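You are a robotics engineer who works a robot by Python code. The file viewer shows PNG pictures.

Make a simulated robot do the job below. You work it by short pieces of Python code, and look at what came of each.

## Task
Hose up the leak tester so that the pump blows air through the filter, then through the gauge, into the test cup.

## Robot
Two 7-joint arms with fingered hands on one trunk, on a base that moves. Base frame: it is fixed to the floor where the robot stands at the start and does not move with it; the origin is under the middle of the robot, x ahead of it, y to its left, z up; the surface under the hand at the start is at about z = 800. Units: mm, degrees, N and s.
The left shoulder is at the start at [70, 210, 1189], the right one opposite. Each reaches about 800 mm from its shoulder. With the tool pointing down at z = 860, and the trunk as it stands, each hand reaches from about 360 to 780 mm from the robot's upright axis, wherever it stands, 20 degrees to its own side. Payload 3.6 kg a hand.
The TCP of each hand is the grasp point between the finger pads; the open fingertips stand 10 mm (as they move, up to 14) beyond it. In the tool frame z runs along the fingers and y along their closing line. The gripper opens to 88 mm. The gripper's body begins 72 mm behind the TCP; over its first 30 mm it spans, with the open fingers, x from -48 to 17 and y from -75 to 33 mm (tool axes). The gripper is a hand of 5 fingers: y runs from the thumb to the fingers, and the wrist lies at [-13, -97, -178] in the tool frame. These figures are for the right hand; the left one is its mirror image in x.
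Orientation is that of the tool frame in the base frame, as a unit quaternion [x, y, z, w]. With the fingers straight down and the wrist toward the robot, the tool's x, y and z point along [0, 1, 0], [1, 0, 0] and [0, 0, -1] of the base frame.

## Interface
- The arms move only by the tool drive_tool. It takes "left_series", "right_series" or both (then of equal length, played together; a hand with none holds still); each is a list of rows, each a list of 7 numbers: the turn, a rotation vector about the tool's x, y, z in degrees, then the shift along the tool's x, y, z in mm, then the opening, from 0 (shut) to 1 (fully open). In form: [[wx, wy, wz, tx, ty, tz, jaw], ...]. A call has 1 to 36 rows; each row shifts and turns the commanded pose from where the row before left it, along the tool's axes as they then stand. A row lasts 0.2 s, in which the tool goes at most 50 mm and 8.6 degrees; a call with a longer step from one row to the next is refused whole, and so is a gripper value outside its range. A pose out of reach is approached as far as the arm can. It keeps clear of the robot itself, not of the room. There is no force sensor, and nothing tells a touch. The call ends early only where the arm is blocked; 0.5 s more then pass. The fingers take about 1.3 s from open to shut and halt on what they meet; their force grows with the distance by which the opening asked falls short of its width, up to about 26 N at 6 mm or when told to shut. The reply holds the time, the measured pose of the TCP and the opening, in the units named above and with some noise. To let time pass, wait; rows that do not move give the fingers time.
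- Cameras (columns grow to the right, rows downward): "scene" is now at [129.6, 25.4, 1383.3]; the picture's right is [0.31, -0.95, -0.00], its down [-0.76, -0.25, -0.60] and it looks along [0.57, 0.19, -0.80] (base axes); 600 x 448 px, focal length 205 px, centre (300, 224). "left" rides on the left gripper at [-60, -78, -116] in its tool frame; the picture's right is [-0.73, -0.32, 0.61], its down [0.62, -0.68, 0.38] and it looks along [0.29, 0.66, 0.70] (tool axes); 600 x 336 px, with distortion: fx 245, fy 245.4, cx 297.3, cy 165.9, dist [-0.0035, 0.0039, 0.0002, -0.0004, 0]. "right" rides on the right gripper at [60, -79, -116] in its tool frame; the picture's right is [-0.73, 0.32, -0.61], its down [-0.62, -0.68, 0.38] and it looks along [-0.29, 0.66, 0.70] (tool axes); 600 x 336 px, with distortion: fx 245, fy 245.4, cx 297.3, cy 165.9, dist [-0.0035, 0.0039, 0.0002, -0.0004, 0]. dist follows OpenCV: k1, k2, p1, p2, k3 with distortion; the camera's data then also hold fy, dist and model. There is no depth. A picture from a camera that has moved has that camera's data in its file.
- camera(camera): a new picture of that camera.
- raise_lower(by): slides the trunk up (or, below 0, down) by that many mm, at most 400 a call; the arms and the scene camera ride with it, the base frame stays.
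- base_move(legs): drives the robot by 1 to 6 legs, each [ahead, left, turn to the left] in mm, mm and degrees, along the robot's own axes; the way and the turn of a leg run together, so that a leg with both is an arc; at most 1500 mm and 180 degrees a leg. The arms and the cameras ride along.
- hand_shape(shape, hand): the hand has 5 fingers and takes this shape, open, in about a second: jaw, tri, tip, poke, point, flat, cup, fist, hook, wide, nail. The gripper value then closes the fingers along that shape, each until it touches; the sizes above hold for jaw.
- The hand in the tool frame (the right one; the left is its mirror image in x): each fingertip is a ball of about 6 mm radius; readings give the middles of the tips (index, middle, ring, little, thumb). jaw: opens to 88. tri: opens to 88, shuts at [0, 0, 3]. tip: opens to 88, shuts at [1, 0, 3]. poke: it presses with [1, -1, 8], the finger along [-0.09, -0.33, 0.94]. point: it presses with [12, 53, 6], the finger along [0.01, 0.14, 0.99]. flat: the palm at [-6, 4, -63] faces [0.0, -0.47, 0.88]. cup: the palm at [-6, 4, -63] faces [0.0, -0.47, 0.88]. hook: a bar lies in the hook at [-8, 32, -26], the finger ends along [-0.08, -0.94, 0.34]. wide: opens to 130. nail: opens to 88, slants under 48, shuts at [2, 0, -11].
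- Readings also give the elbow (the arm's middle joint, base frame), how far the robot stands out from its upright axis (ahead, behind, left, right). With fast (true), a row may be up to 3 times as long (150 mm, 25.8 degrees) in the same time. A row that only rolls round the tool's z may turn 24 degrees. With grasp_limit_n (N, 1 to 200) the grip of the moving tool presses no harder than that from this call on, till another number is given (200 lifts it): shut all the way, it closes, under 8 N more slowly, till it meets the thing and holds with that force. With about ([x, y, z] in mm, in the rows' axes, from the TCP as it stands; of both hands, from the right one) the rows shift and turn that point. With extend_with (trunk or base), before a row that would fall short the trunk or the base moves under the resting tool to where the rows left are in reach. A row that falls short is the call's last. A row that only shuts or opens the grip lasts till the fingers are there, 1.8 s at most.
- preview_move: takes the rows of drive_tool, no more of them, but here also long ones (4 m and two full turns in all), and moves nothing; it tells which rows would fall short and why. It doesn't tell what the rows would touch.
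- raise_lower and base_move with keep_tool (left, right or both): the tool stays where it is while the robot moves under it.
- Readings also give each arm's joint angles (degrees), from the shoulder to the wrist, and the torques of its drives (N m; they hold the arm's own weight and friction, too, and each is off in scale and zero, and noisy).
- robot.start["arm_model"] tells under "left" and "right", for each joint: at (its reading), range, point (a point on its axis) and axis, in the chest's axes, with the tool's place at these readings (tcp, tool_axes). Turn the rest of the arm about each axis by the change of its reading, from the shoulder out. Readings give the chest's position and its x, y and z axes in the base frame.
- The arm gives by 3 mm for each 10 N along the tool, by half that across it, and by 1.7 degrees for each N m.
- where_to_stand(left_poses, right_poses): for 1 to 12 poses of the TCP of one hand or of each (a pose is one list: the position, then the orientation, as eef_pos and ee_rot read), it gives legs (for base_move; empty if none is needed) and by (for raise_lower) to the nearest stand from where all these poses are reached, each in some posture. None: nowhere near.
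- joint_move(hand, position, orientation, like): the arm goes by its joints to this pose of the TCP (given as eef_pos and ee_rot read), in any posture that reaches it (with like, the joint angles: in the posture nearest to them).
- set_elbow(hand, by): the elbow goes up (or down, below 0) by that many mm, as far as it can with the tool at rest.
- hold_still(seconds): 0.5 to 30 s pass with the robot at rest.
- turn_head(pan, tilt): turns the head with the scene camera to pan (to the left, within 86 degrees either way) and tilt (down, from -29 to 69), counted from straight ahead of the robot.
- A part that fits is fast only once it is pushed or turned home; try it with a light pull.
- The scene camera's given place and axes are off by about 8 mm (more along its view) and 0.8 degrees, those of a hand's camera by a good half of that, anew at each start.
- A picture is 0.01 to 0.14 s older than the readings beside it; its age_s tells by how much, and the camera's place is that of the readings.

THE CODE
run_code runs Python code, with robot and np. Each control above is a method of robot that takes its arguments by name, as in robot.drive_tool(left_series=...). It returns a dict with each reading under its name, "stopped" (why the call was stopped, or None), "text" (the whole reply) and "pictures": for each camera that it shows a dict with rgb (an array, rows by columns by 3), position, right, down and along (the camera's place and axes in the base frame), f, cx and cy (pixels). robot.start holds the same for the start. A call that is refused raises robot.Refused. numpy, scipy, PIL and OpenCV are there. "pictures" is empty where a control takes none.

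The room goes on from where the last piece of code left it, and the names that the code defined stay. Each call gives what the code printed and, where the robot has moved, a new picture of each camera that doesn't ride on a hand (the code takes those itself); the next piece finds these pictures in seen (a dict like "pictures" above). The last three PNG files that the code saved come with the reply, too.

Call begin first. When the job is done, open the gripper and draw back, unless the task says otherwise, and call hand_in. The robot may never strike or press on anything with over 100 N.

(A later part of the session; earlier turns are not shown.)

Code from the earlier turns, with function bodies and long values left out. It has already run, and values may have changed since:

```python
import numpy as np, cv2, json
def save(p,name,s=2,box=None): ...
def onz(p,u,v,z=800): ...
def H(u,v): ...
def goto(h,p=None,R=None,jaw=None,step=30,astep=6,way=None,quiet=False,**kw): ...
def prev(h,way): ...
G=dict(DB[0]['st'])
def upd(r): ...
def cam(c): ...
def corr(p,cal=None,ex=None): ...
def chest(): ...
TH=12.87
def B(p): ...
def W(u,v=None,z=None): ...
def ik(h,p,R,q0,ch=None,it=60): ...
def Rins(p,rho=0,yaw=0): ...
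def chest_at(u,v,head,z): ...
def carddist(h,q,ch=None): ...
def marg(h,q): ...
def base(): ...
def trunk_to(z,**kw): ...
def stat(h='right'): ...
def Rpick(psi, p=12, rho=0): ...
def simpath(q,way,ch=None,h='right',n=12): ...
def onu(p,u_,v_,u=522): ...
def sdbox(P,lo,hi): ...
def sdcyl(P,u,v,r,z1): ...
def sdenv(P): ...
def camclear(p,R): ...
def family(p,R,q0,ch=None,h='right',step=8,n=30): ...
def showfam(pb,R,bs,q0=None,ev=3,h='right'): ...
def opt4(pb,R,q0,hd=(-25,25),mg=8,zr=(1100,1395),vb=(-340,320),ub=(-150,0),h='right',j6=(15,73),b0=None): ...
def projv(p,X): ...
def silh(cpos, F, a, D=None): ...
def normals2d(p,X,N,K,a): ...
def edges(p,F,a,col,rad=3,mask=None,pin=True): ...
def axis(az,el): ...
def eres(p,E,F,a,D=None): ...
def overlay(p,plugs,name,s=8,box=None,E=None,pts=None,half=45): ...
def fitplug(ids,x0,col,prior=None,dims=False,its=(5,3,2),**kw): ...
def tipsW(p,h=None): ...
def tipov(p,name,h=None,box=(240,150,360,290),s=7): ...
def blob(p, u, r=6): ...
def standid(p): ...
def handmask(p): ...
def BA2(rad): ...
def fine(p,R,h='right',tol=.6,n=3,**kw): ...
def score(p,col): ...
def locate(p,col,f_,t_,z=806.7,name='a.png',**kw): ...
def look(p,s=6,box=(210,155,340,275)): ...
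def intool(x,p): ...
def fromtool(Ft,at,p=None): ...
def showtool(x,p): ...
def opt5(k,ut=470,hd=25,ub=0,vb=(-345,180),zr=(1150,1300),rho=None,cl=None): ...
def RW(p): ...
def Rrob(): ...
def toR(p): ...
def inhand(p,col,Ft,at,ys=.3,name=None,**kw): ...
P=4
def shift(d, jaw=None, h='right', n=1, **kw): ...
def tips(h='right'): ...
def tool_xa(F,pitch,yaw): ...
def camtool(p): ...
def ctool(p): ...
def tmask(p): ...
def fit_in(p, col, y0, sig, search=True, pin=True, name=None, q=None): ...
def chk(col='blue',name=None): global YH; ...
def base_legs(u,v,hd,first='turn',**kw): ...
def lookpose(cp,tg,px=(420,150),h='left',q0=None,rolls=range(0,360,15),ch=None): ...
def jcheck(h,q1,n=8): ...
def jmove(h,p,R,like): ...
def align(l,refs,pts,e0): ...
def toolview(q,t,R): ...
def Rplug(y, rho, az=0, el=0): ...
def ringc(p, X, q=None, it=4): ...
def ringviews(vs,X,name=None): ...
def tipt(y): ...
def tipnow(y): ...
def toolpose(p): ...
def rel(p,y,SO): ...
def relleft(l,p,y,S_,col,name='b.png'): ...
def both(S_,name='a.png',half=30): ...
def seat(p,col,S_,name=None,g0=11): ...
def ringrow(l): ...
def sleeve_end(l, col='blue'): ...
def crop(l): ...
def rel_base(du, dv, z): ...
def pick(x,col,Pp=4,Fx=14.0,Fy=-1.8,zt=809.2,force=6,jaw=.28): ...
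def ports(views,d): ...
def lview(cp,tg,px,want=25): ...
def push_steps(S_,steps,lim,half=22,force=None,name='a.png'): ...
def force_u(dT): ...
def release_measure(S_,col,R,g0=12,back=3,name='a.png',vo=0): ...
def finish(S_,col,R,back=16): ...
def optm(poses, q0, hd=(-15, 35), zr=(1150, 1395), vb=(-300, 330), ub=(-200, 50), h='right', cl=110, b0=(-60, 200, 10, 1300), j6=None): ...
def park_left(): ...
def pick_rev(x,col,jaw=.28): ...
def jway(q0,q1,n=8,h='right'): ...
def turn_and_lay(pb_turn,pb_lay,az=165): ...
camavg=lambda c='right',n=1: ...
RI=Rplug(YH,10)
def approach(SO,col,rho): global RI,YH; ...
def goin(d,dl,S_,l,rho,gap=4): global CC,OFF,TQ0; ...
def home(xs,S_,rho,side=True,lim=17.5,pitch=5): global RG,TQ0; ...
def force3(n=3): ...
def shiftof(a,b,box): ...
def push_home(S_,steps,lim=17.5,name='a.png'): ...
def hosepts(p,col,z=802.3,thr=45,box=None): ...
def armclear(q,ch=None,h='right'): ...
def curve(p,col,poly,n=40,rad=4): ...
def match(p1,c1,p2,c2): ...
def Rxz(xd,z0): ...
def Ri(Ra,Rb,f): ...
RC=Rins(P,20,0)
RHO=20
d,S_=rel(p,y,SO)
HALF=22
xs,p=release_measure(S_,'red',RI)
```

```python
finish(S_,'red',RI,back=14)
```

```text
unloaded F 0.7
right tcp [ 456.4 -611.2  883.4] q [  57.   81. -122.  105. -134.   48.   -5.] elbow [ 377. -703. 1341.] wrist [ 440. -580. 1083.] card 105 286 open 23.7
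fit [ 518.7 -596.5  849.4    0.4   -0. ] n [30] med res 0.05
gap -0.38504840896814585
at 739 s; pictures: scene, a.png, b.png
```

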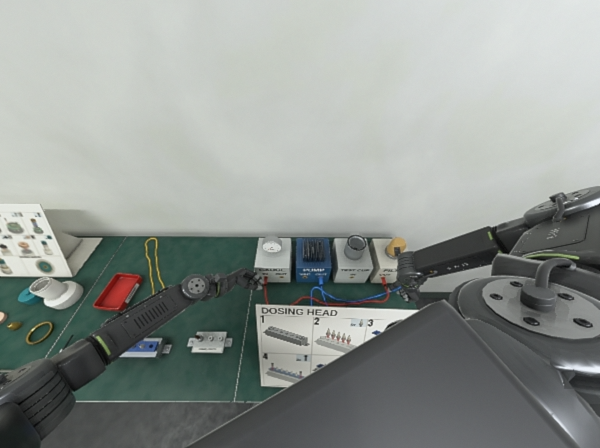

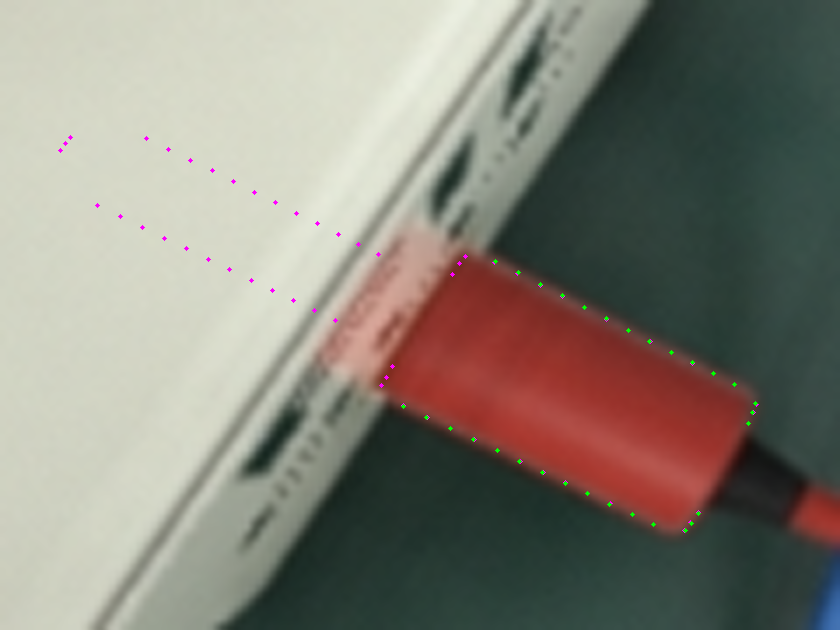

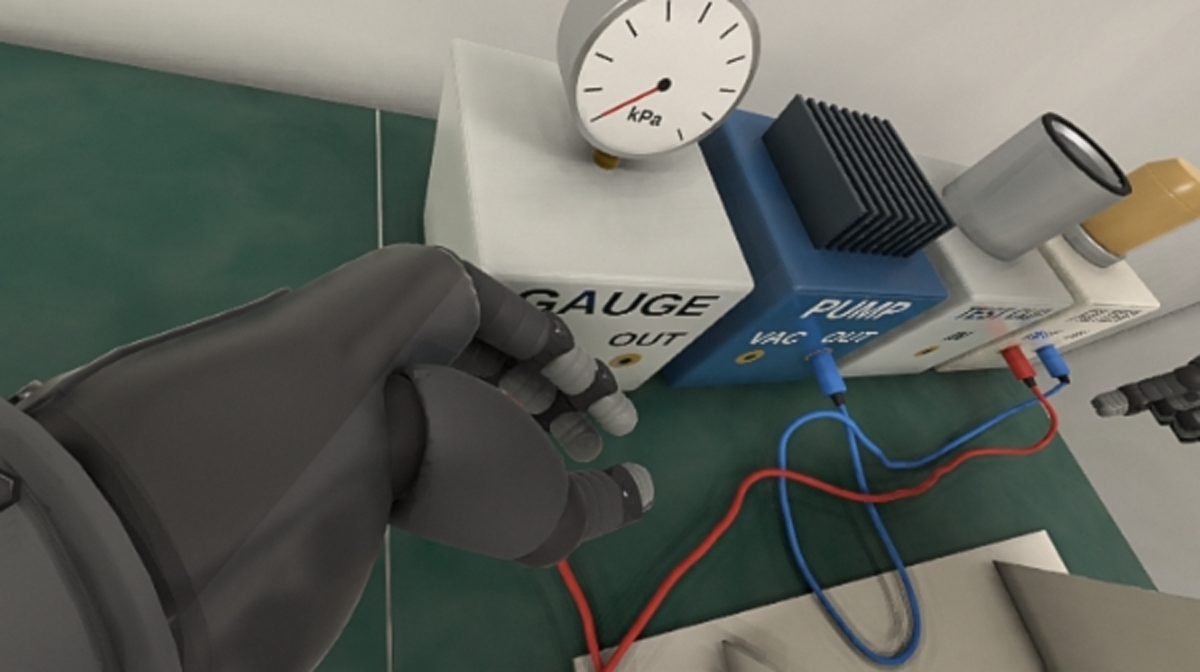

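```python
goto('right',way=[(W(456,-600,945),RC),(W(460,-455,975),RC)],step=25,quiet=True); stat()
park_left(); upd(robot.hand_shape(shape='tri',hand='right')); shift([0,0,0],jaw=.28)
T1=np.array([433,206,809.])
for hdr in [(-15,35),(0,10),(20,25)]:
    xx,ok=optm([(T1,Rpick(-150,P)),(T1+[0,-20,70],Rpick(-90,P,30)),(T1+[30,-100,150],Rpick(0,P,20))],[np.array([50,16,-101,44,-56,51,76.]),np.array([55,25,-110,60,-80,55,60.]),np.array([70,40,-120,90,-110,60,20.])],b0=(-2,197,10,1383),hd=hdr)
```

```text
right tcp [ 459.2 -455.3  974.7] q [  68.   72. -116.  127. -130.   77.    5.] elbow [ 418. -668. 1336.] wrist [ 434. -425. 1173.] card 139 282 open 23.7
left tcp [ 356.9   85.9 1192. ] q [ 65.  82. -77. 117. 120. -34.  -6.] elbow [ -39.  231. 1369.] wrist [ 248.  204. 1318.] card 460 471 open 7.9
ok marg 21 base [-102.  304.   35. 1395.] [array([  48.,   39., -126.,   28.,   -1.,   60.,   42.]), array([  64.,   60., -118.,   86.,  -97.,   46.,   68.]), array([  80.,   78., -126.,   98., -114.,   60.,  -20.])]
ok marg 16 base [ -21.  211.   10. 1395.] [array([ 48.,   5., -97.,  18., -52.,  61.,  63.]), array([  68.,   17., -121.,   76.,  -97.,   55.,   78.]), array([  86.,   30., -131.,   96., -106.,   65.,   -4.])]
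ok marg 19 base [ -83.  276.   25. 1395.] [array([  48.,   25., -110.,   21.,  -25.,   62.,   52.]), array([  67.,   44., -118.,   82.,  -97.,   50.,   70.]), array([  84.,   60., -128.,   97., -111.,   62.,  -15.])]
at 749 s; pictures: scene
```

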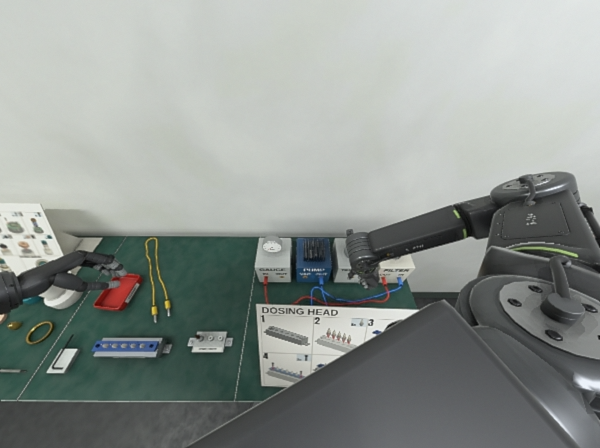

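```python
for bs in [(-10,190,10,1383),(-10,190,10,1350),(-10,190,0,1370),(-10,190,18,1370),(10,175,10,1370),(-60,240,20,1360)]:
    ch=chest_at(bs[0],bs[1],TH+bs[2],bs[3]); f=family(W(T1),Rpick(-150,P),[50,16,-101,44,-56,51,76],ch); f.sort(key=lambda q:-marg('right',q))
    print(bs,[(q.round(),round(marg('right',q))) for q in f[:1]])
print(B(onz(corr(seen['scene']) if 'id' in seen['scene'] else cam('scene'),167,303,806.7)))
```

```text
(-10, 190, 10, 1383) [(array([  54.,    9., -115.,   35.,  -38.,   51.,   69.]), 30)]
(-10, 190, 10, 1350) [(array([  58.,   16., -112.,   50.,  -46.,   48.,   79.]), 33)]
(-10, 190, 0, 1370) []
(-10, 190, 18, 1370) [(array([  53.,   26., -106.,   55.,  -50.,   44.,   80.]), 37)]
(10, 175, 10, 1370) [(array([  56.,   13., -113.,   48.,  -47.,   45.,   79.]), 34)]
(-60, 240, 20, 1360) [(array([  57.,   29., -112.,   46.,  -35.,   51.,   67.]), 30)]
[450.5 233.9 806.7]
at 749 s; pictures: none, as the robot has not moved
```

```python
base_legs(45,110,25); stat()
base_legs(-10,190,18,first='move'); stat(); trunk_to(1370,keep_tool='right'); stat(); stat('left')
s=cam('scene'); a=cam('right'); save(a,'a.png')
```

```text
base [ 46.8 104.7  25. ] None t 751.9
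right tcp [455.6 -53.6 974. ] q [  68.   72. -116.  127. -130.   77.    5.] elbow [ 414. -266. 1338.] wrist [ 430.  -24. 1174.] card 185 277 open 25.5
base [-11.  193.6  18.2] None t 754.0
right tcp [376.7 -18.6 973.6] q [  68.   72. -116.  127. -130.   77.    5.] elbow [ 310. -224. 1338.] wrist [ 355.   15. 1174.] card 191 271 open 25.5
chest [-50.8, 185.7, 1372.6] None
right tcp [376.7 -18.1 973.7] q [  69.   75. -113.  130. -128.   80.    3.] elbow [ 303. -231. 1324.] wrist [ 355.   14. 1174.] card 185 258 open 25.5
left tcp [ 340.   529.8 1168.5] q [ 63.  82. -76. 117. 120. -34.  -7.] elbow [ -38.  718. 1346.] wrist [ 244.  658. 1294.] card 864 749 open 7.9
at 755 s; pictures: scene, a.png
```

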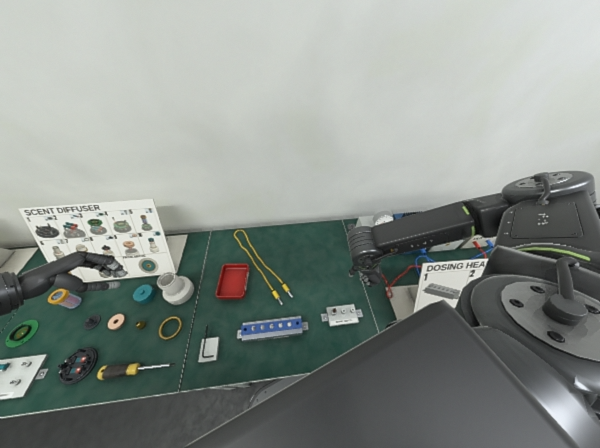

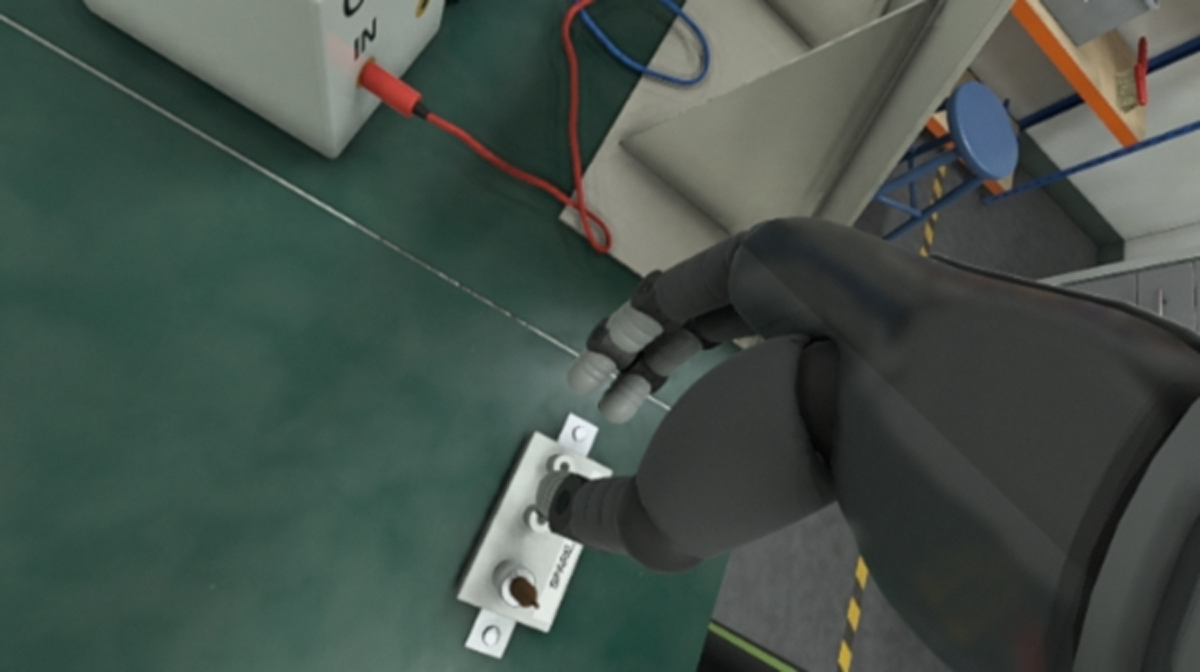

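```python
q0=np.array(G['right_joint angles'])
way=[(W(460,90,950),Rpick(-10,P,25)),(W(445,160,910),Rpick(-60,P,32)),(W(438,190,885),Rpick(-105,P,25)),(W(433,206,860),Rpick(-150,P,0))]
out,ok=simpath(q0,way); print(ok,[(q.round(),round(marg('right',q))) for q in out[5::6]]); t=prev('right',way); print(t[:200])
```

```text
True [(array([  70.,   63., -110.,  120., -122.,   78.,    5.]), 3), (array([  69.,   52., -107.,  108., -118.,   76.,    5.]), 5), (array([  64.,   46., -103.,  104., -117.,   75.,   32.]), 6), (array([  59.,   40.,  -99.,  100., -118.,   73.,   58.]), 8), (array([  55.,   35.,  -94.,   92., -113.,   74.,   74.]), 7), (array([  53.,   31.,  -89.,   84., -109.,   72.,   90.]), 9), (array([ 47.,  32., -81.,  76., -96.,  66.,  94.]), 15), (array([ 40.,  33., -73.,  70., -84.,  58.,  98.]), 23)]
every row is in reach
right fingertips at the last pose, as now bent (base frame): [[359.0, 306.0, 858.0], [370.0, 316.0, 857.0], [398.0, 309.0, 906.0], [405.0, 315.0, 910.0], [389.0, 283.0, 859.0]]
at 755 s; pictures: scene
```

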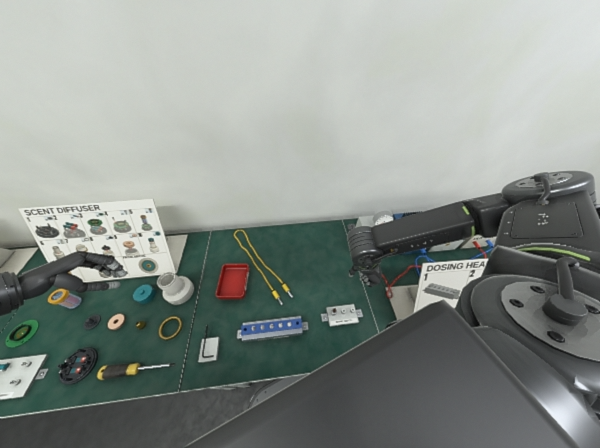

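```python
goto('right',way=way,step=25,astep=6,quiet=True); upd(robot.hold_still(seconds=.5)); stat(); a=cam('right'); save(a,'a.png')
```

```text
right tcp [432.8 206.5 859.9] q [ 45.  35. -80.  72. -79.  54.  98.] elbow [ 352.  -71. 1182.] wrist [ 502.  134. 1037.] card 150 150 open 25.5
at 763 s; pictures: scene, a.png
```

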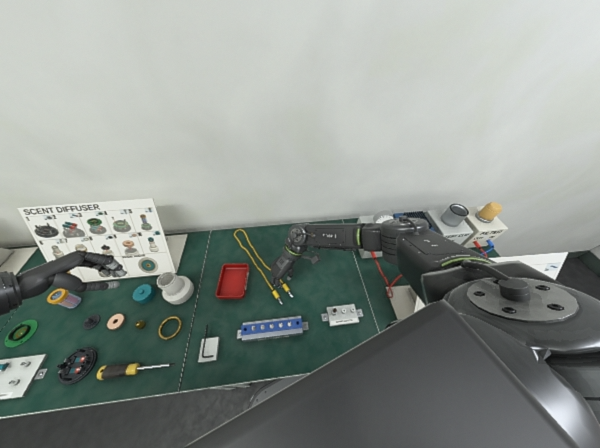

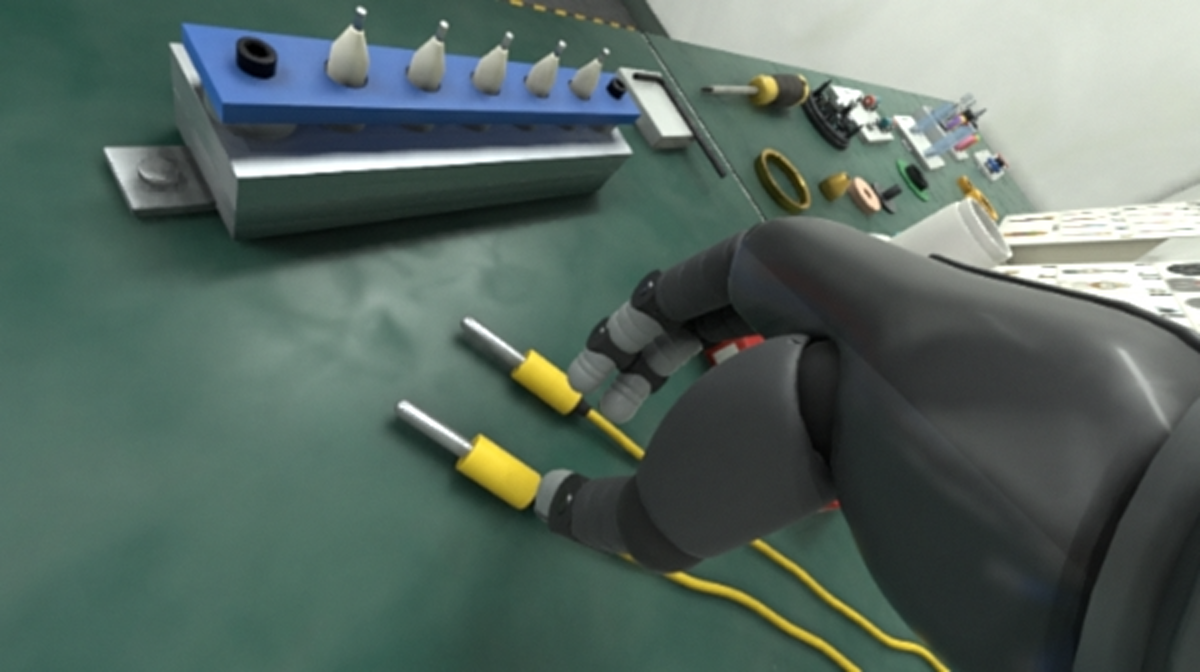

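```python
x2=locate(a,'yellow',H(522,364),H(464,322),name='b.png')
x=locate(a,'yellow',H(468,452),H(399,405),name='c.png')
T=x[:3]-14*B(axis(x[3],0)); t=prev('right',[(W(T[0],T[1],830),Rpick(x[3],P)),(W(T[0],T[1],808),Rpick(x[3],P))]); print(t[:40]); assert 'every row' in t
YH=pick(x,'yellow',Fy=-1.2); stat()
```

```text
fit [ 397.2  235.5  806.7 -152.5    0. ] n [40] med res 0.25
fit [ 419.   196.4  806.7 -151.    -0. ] n [51] med res 0.04
every row is in reach
right fingertips a
right tcp [430.2 204.1 817.3] q [ 41.  30. -79.  61. -77.  53.  90.] elbow [ 340.  -49. 1161.] wrist [499. 130. 993.] card 152 152 open 25.5
sd 0
fit [ 418.9  197.   806.7 -151.4   -0. ] n [42] med res 0.12
F in tool [11.  -1.5  9.9] yaw 0.3 tcp z 815.8
down [432.  205.1 810. ] [ 9.9  2.8  4.6  1.8  0.3 -0.1 -0.1] [ 8.6  2.7  3.7  1.6  0.1 -0.2 -0.1]
11.6 [  7.4  12.3   4.1  -7.6  12.    2.6   0.4 -10.2   2.3]
F [14.  -0.2  4. ] pitch 3.9 yaw 0.0 tip [43.9 -0.2  6. ] n 41 res 0.22
tcp z 809.6
F [14.1 -0.9  4. ] pitch 3.9 yaw -0.2 tip [44.  -0.9  6.1] n 31 res 0.07
right tcp [434.5 204.5 821.9] q [ 41.  31. -79.  62. -77.  53.  90.] elbow [ 342.  -51. 1165.] wrist [501. 131. 999.] card 153 153 open 11.4
at 770 s; pictures: scene, b.png, c.png, a.png
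```

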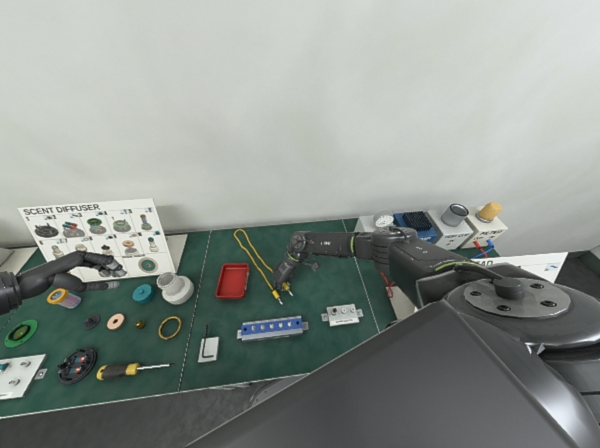

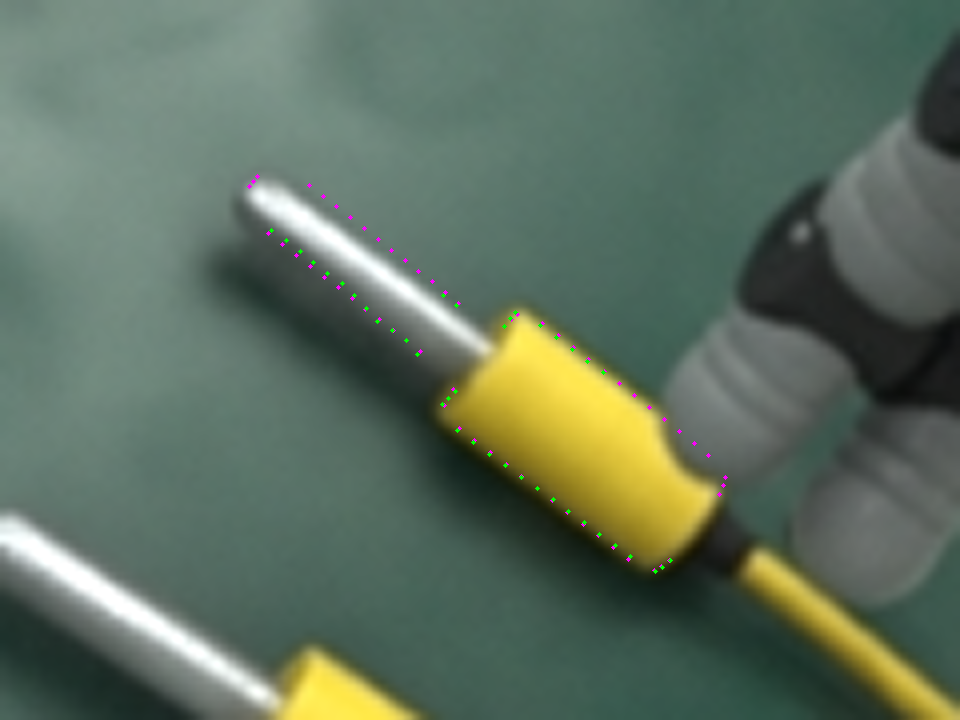

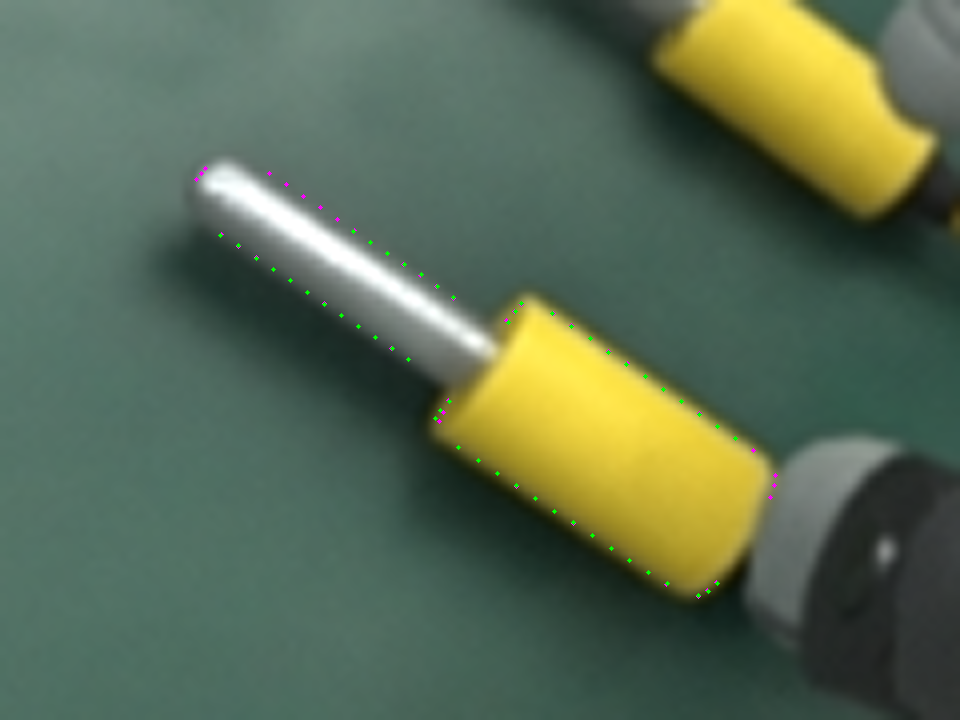

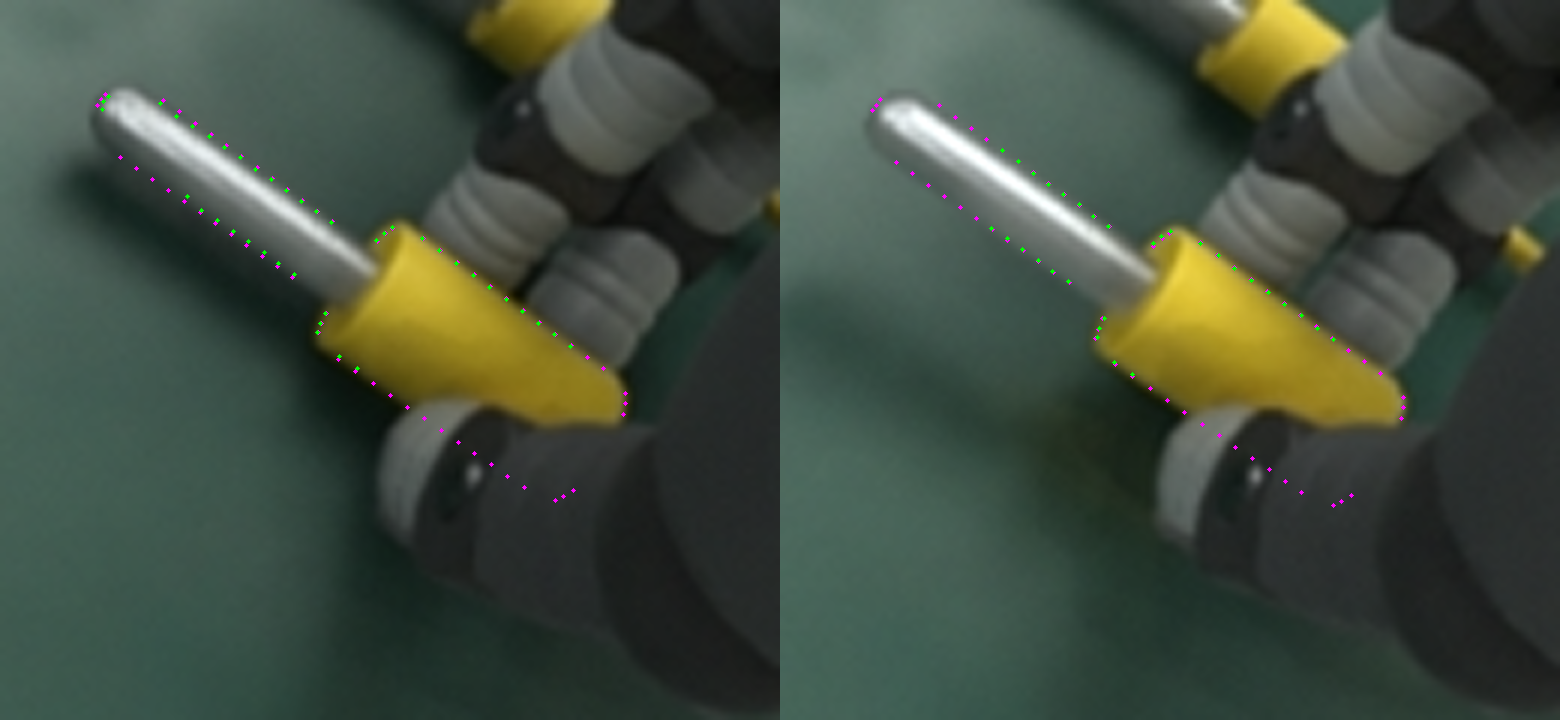

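```python
way=[(W(436,202,862),Rpick(-148,P,3)),(W(442,185,888),Rpick(-105,P,25)),(W(452,150,912),Rpick(-60,P,32)),(W(470,90,950),Rpick(-10,P,25)),(W(475,20,970),RC)]
t=prev('right',way); print(t[:40]); assert 'every row' in t
goto('right',way=way,step=15,astep=5,quiet=True); upd(robot.hold_still(seconds=.5)); stat(); p,y,im=chk('yellow'); l=cam('left'); save(l,'l.png'); s=cam('scene'); save(s,'s.png',5,(200,200,400,350))
```

```text
every row is in reach
right fingertips a
right tcp [473.6  20.9 971.1] q [  81.   62. -118.  112. -117.   75.  -10.] elbow [ 358. -178. 1328.] wrist [ 448.   51. 1170.] card 215 258 open 11.1
t 779.1 open 11.1 [  7.7  11.3   3.   -8.1  10.9   2.3   0.2 -12.6   2.4] F [14.1 -0.8  4.3] pitch 3.7 yaw 2.3 tip [44.   0.4  6.3] n 45 res 0.27
at 779 s; pictures: scene, l.png, s.png
```

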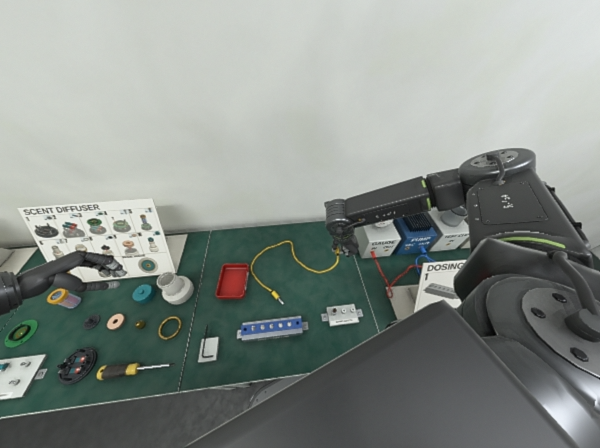

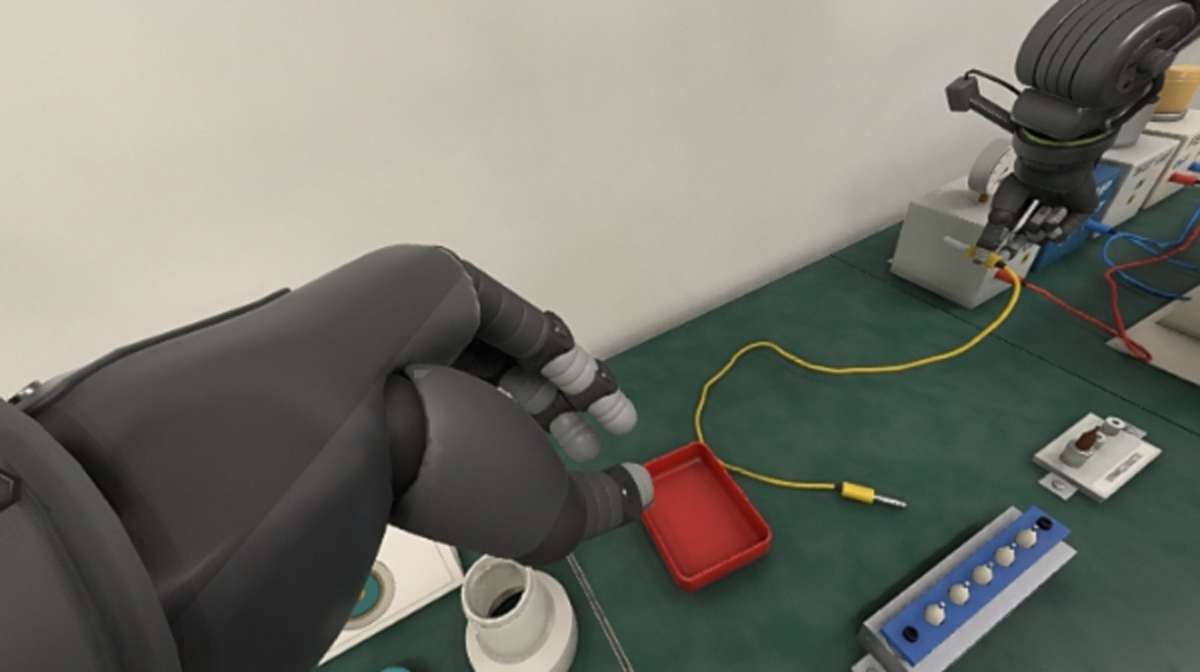

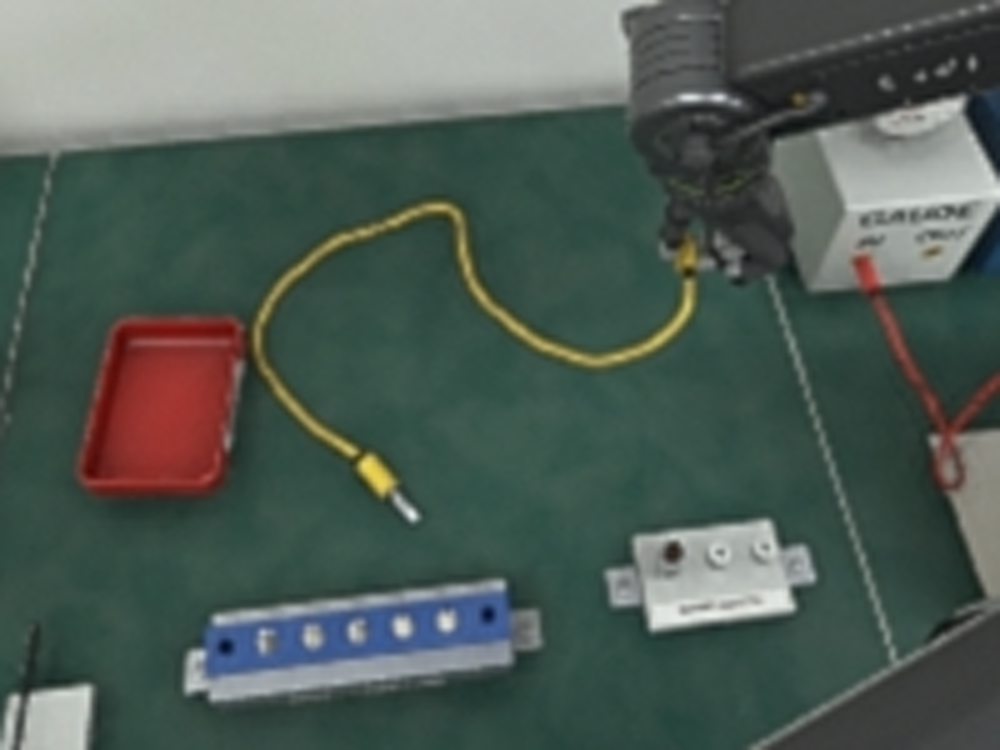

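```python
SO=np.array([520.5,-212,849.4]); q0=np.array(G['right_joint angles'])
for rho in (-16,-10,-6,0,6,35,45):
    R_=Rplug(y,rho); print(rho,[round(camclear(W(SO+[du,0,0])-R_@tipt(y),R_)) for du in(-27,0,20)],'home',round(camclear(W(SO+[-30,0,0]),Rplug([0,0,0,5,0],rho))))
for bs in [(35,150,25,1395),(35,150,35,1395),(45,100,25,1395),(45,120,30,1395)]:
    ch=chest_at(bs[0],bs[1],TH+bs[2],bs[3])
    for rho in(-6,-10):
        R_=Rplug(y,rho); o=[]
        for du in(-27,20):
            f=family(W(SO+[du,0,0])-R_@tipt(y),R_,[55,70,-121,99,-134,56,0],ch); f.sort(key=lambda q:-marg('right',q))
            o+=[(f[0].round(),round(marg('right',f[0])),np.round(carddist('right',f[0],ch)))] if f else [None]
        print(bs,rho,o)
```

```text
-16 [21, 21, 21] home 19
-10 [24, 22, 22] home 20
-6 [28, 24, 18] home 19
0 [34, 19, 7] home 7
6 [39, 14, -4] home 2
35 [38, 11, 0] home -1
45 [46, 26, 11] home 13
(35, 150, 25, 1395) -6 [(array([  56.,   63., -132.,   93., -139.,   68.,    3.]), 13, array([ 82., 229.])), (array([  58.,   61., -131.,   85., -134.,   65.,   -5.]), 16, array([115., 231.]))]
(35, 150, 25, 1395) -10 [(array([  55.,   61., -132.,   92., -138.,   72.,    4.]), 9, array([ 88., 222.])), (array([  58.,   59., -131.,   84., -133.,   69.,   -4.]), 12, array([118., 225.]))]
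(35, 150, 35, 1395) -6 [(array([  46.,   72., -128.,   95., -142.,   63.,   10.]), 18, array([ 92., 246.])), (array([  49.,   71., -127.,   88., -136.,   60.,    1.]), 20, array([125., 248.]))]
(35, 150, 35, 1395) -10 [(array([  46.,   69., -128.,   94., -140.,   67.,   10.]), 14, array([ 99., 239.])), (array([  49.,   68., -127.,   87., -135.,   65.,    2.]), 16, array([129., 242.]))]
(45, 100, 25, 1395) -6 [(array([  60.,   57., -136.,   97., -136.,   72.,   10.]), 9, array([ 86., 231.])), (array([  62.,   55., -135.,   89., -131.,   69.,    2.]), 12, array([120., 237.]))]
(45, 100, 25, 1395) -10 [(array([  59.,   54., -136.,   95., -133.,   76.,   10.]), 5, array([ 92., 225.])), (array([  62.,   52., -135.,   87., -129.,   73.,    2.]), 8, array([123., 231.]))]
(45, 120, 30, 1395) -6 [(array([  54.,   65., -132.,   98., -139.,   69.,   10.]), 12, array([ 89., 238.])), (array([  56.,   64., -131.,   90., -134.,   66.,    2.]), 15, array([122., 243.]))]
(45, 120, 30, 1395) -10 [(array([  57.,   60., -138.,   96., -136.,   71.,   13.]), 9, array([ 98., 237.])), (array([  56.,   61., -131.,   89., -133.,   70.,    3.]), 11, array([126., 237.]))]
at 779 s; pictures: none, as the robot has not moved
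```

```python
trunk_to(1395,keep_tool='right'); base_legs(30,150,35,first='move',keep_tool='right'); stat()
q0=np.array(G['right_joint angles']); vp=[(W(445,-110,950),Rins(P,12)),(W(442,-170,940),Rins(P,6)),(W(442,-230,930),Rins(P,0))]
out,ok=simpath(q0,vp); print(ok,[(q.round(),round(marg('right',q)),np.round(carddist('right',q))) for q in out[11::12]])
views=[]
for p_,R_ in vp:
    t=prev('right',[(p_,R_)]); assert 'every row' in t,t
    goto('right',p_,R_,step=20,quiet=True); upd(robot.hold_still(seconds=.5)); stat(); views.append(cam('right'))
out=ports(views,dict(gOUT=-212,VAC=-299)); save(views[-1],'b.png'); l=cam('left'); save(l,'l.png')
```

```text
chest [-51.2, 186.8, 1397.5] None
base [ 29.  151.9  34.8] None t 784.8
right tcp [473.3  20.4 970.8] q [  71.   77. -121.  124. -128.   72.    8.] elbow [ 443. -178. 1354.] wrist [ 447.   50. 1170.] card 236 296 open 11.1
True [(array([  66.,   91., -128.,  123., -139.,   67.,    2.]), 14, array([154., 306.])), (array([  63.,   93., -130.,  118., -143.,   65.,    0.]), 16, array([117., 309.])), (array([  61.,   93., -133.,  111., -145.,   63.,   -0.]), 14, array([ 85., 309.]))]
right tcp [ 444.8 -110.   949.3] q [  63.   91. -126.  123. -140.   67.    3.] elbow [ 391. -231. 1374.] wrist [ 417.  -53. 1143.] card 153 307 open 12.9
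right tcp [ 441.8 -169.7  939.5] q [  60.   93. -127.  118. -143.   65.    1.] elbow [ 382. -238. 1379.] wrist [ 414.  -93. 1127.] card 115 310 open 12.9
right tcp [ 441.4 -229.5  930.4] q [  56.   93. -129.  111. -145.   63.    0.] elbow [ 380. -240. 1379.] wrist [ 415. -134. 1108.] card 83 310 open 13.0
gOUT [ 522.5 -213.   848.7] [0.5 0.9 0.6] gOUT on z [ 522.4 -212.   522.8 -213.6  521.9 -212.4]
VAC [ 521.1 -295.4  856.9] [0.5 0.5] VAC on z [ 522.7 -302.3  521.7 -300.9]
at 792 s; pictures: scene, a.png, b.png, l.png
```

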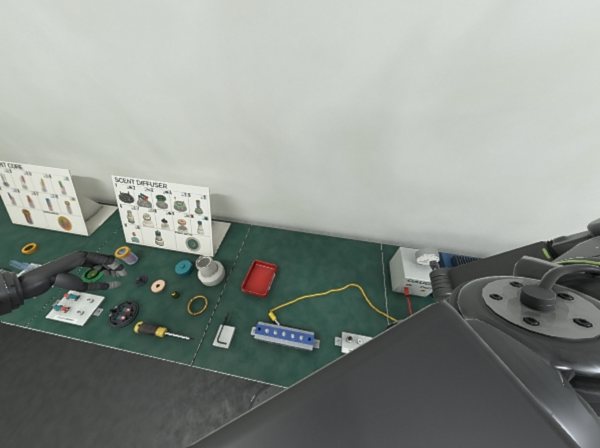

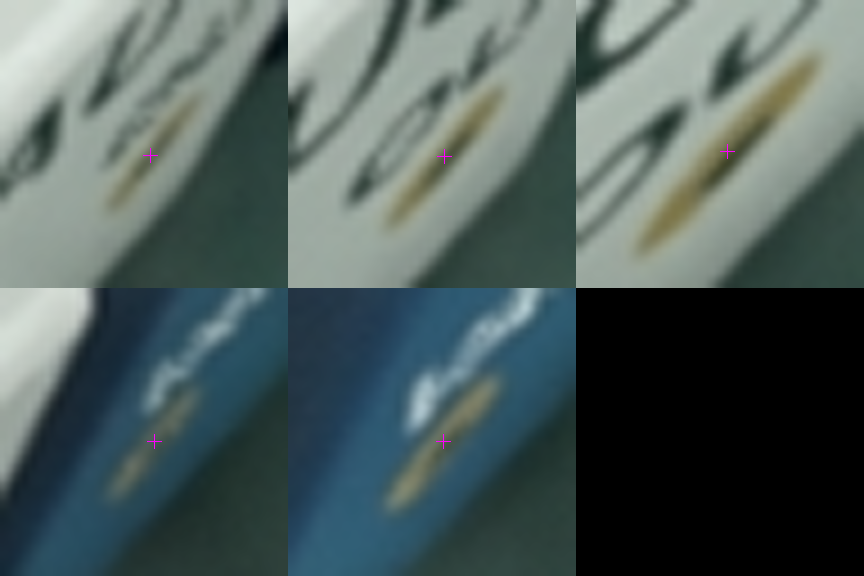

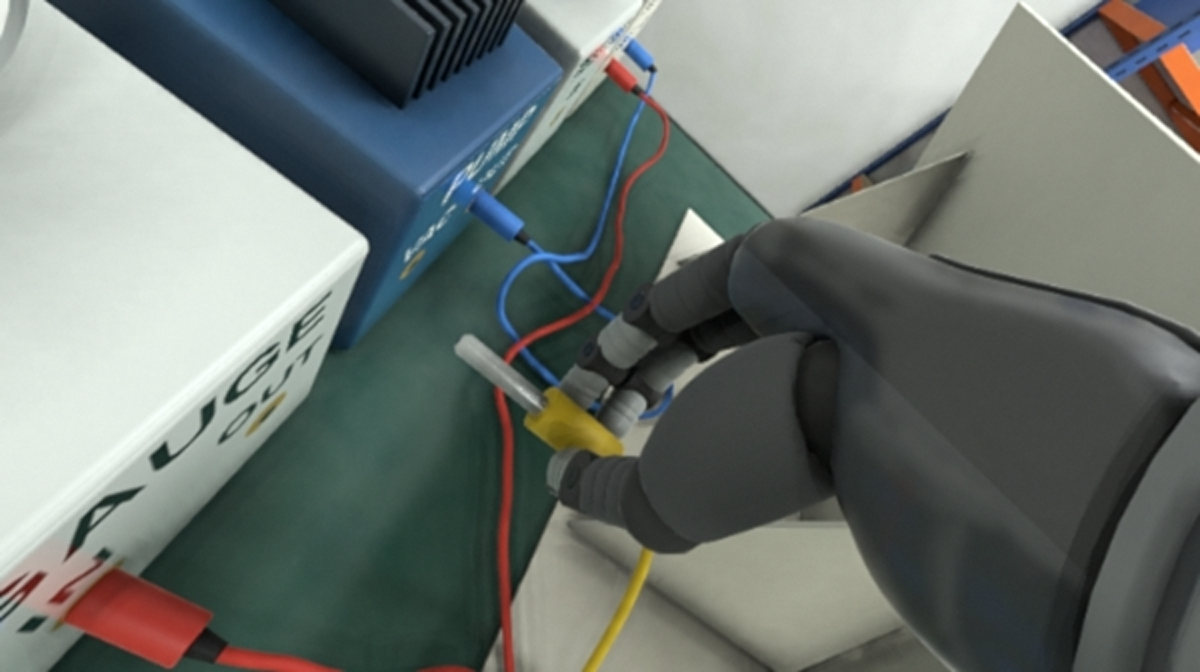

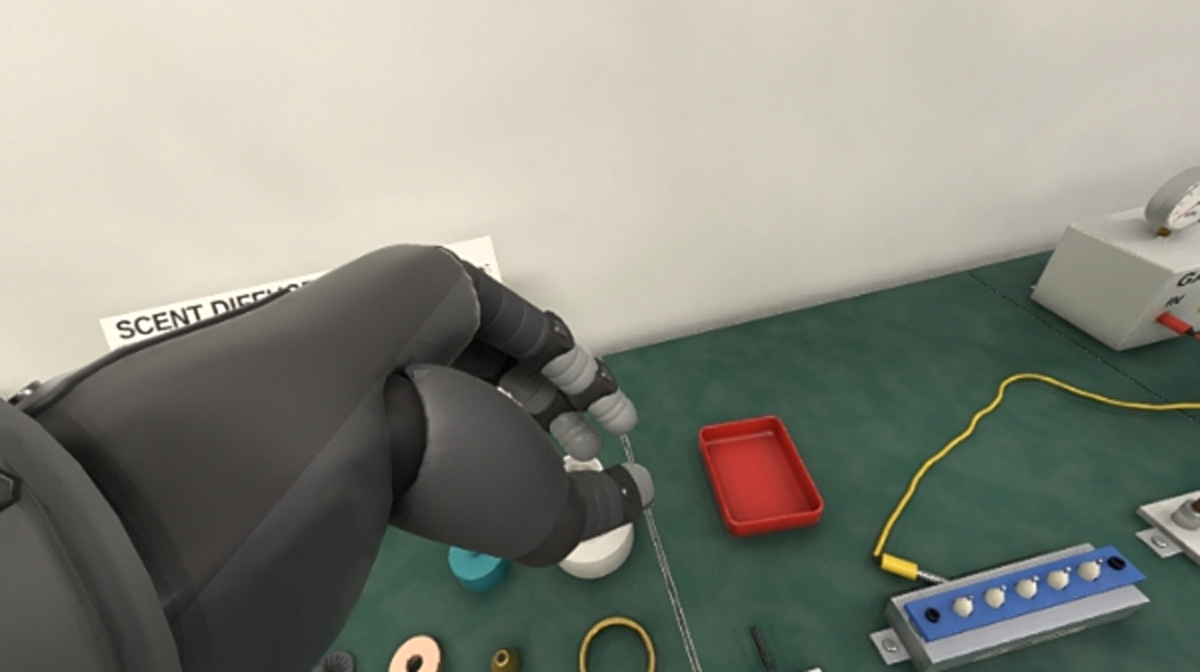

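```python
YH=np.array([14.1,0.5,4.2,3.9,9.]); p,y,im=chk('yellow',name='a.png'); YH=y.copy()
SO=np.array([522.3,-212.6,849.4]); q0=np.array(G['right_joint angles'])
for rho in (-14,-10,-6,-2,2):
    R_=Rplug(y,rho); o=[]
    for du in(-27,0,20):
        p_=W(SO+[du,0,0])-R_@tipt(y); q=ik('right',p_,R_,q0); o.append((round(camclear(p_-W(2,0,0),R_)),round(marg('right',q)),round(carddist('right',q)[0])))
    print(rho,o)
```

```text
t 791.9 open 13.0 [  6.3  11.3   3.4  -8.1  11.    2.8   0.2 -12.6   2.4] F [13.9 -0.3  4.5] pitch 3.7 yaw 4.3 tip [43.7  2.   6.5] n 44 res 0.19
-14 [(23, 11, 107), (23, 13, 122), (23, 14, 135)]
-10 [(26, 11, 100), (23, 13, 117), (23, 14, 130)]
-6 [(29, 11, 93), (25, 13, 111), (21, 14, 125)]
-2 [(34, 11, 86), (24, 13, 106), (13, 14, 121)]
2 [(39, 12, 80), (20, 13, 101), (7, 14, 117)]
at 792 s; pictures: a.png
```

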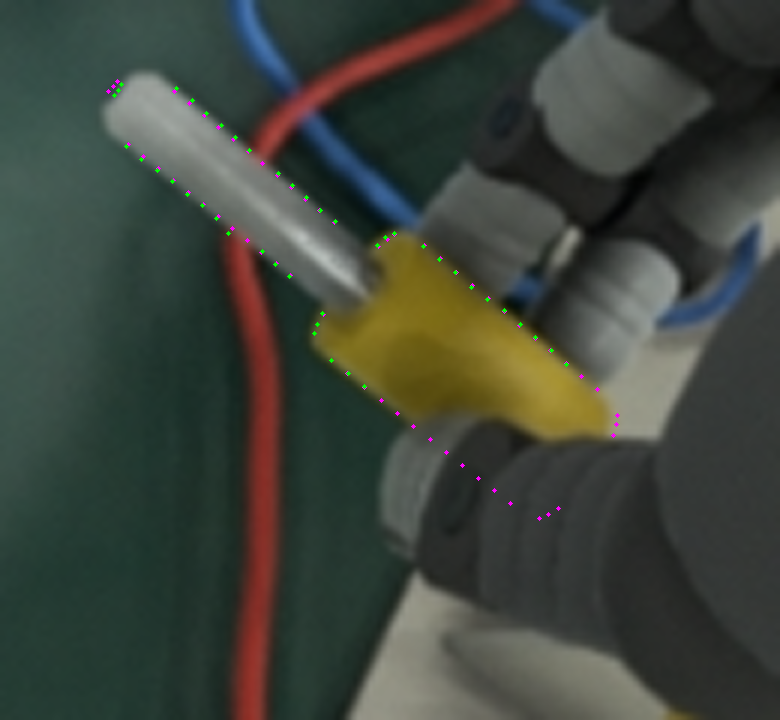

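```python
RHO=-7; approach(SO,'yellow',RHO)
ok=lview([380,130,1040],SO,(450,170)) or lview([370,190,1040],SO,(450,170)); print(ok)
l=cam('left'); p,y,im=chk('yellow'); d,S_=rel(p,y,SO); dl=relleft(l,p,y,S_,'yellow'); save(p,'a.png'); save(l,'l.png')
```

```text
t 791.9 open 13.0 [  6.3  11.3   3.4  -8.1  11.    2.8   0.2 -12.6   2.4] F [13.8 -0.1  4.8] pitch 3.6 yaw 4.2 tip [43.7  2.1  6.7] n 44 res 0.20
right tcp [ 452.  -213.   853.9] q [  47.   71. -129.   94. -142.   63.    9.] elbow [ 432. -172. 1301.] wrist [ 421.  -99. 1018.] card 92 245 open 10.3
24 clear 223 [456.8 123.2 934.4] every row is in reach
left fingertips at the last pose, as n
left tcp [456.3 120.3 933.7] q [ 32.  -5. -81.  56. 110. -19. -27.] elbow [ 133.  408. 1143.] wrist [ 366.  281. 1019.] card 453 619 open 7.9
True
t 798.5 open 9.6 [  6.3  11.3   3.4  -7.6  10.8   1.9  -1.1 -11.6   3. ] F [13.7 -0.7  4.9] pitch 3.6 yaw 3.8 tip [43.5  1.2  6.7] n 38 res 0.14
socket [ 521.2 -211.8  849.4] tip [ 497.4 -212.7  848.4] d [23.8  0.9  1. ] axis az 0.6 el -0.1
left: off [-10.2  11.6] plug higher than thought by -4.9, ahead by -0.0 24
at 798 s; pictures: scene, b.png, a.png, l.png
```

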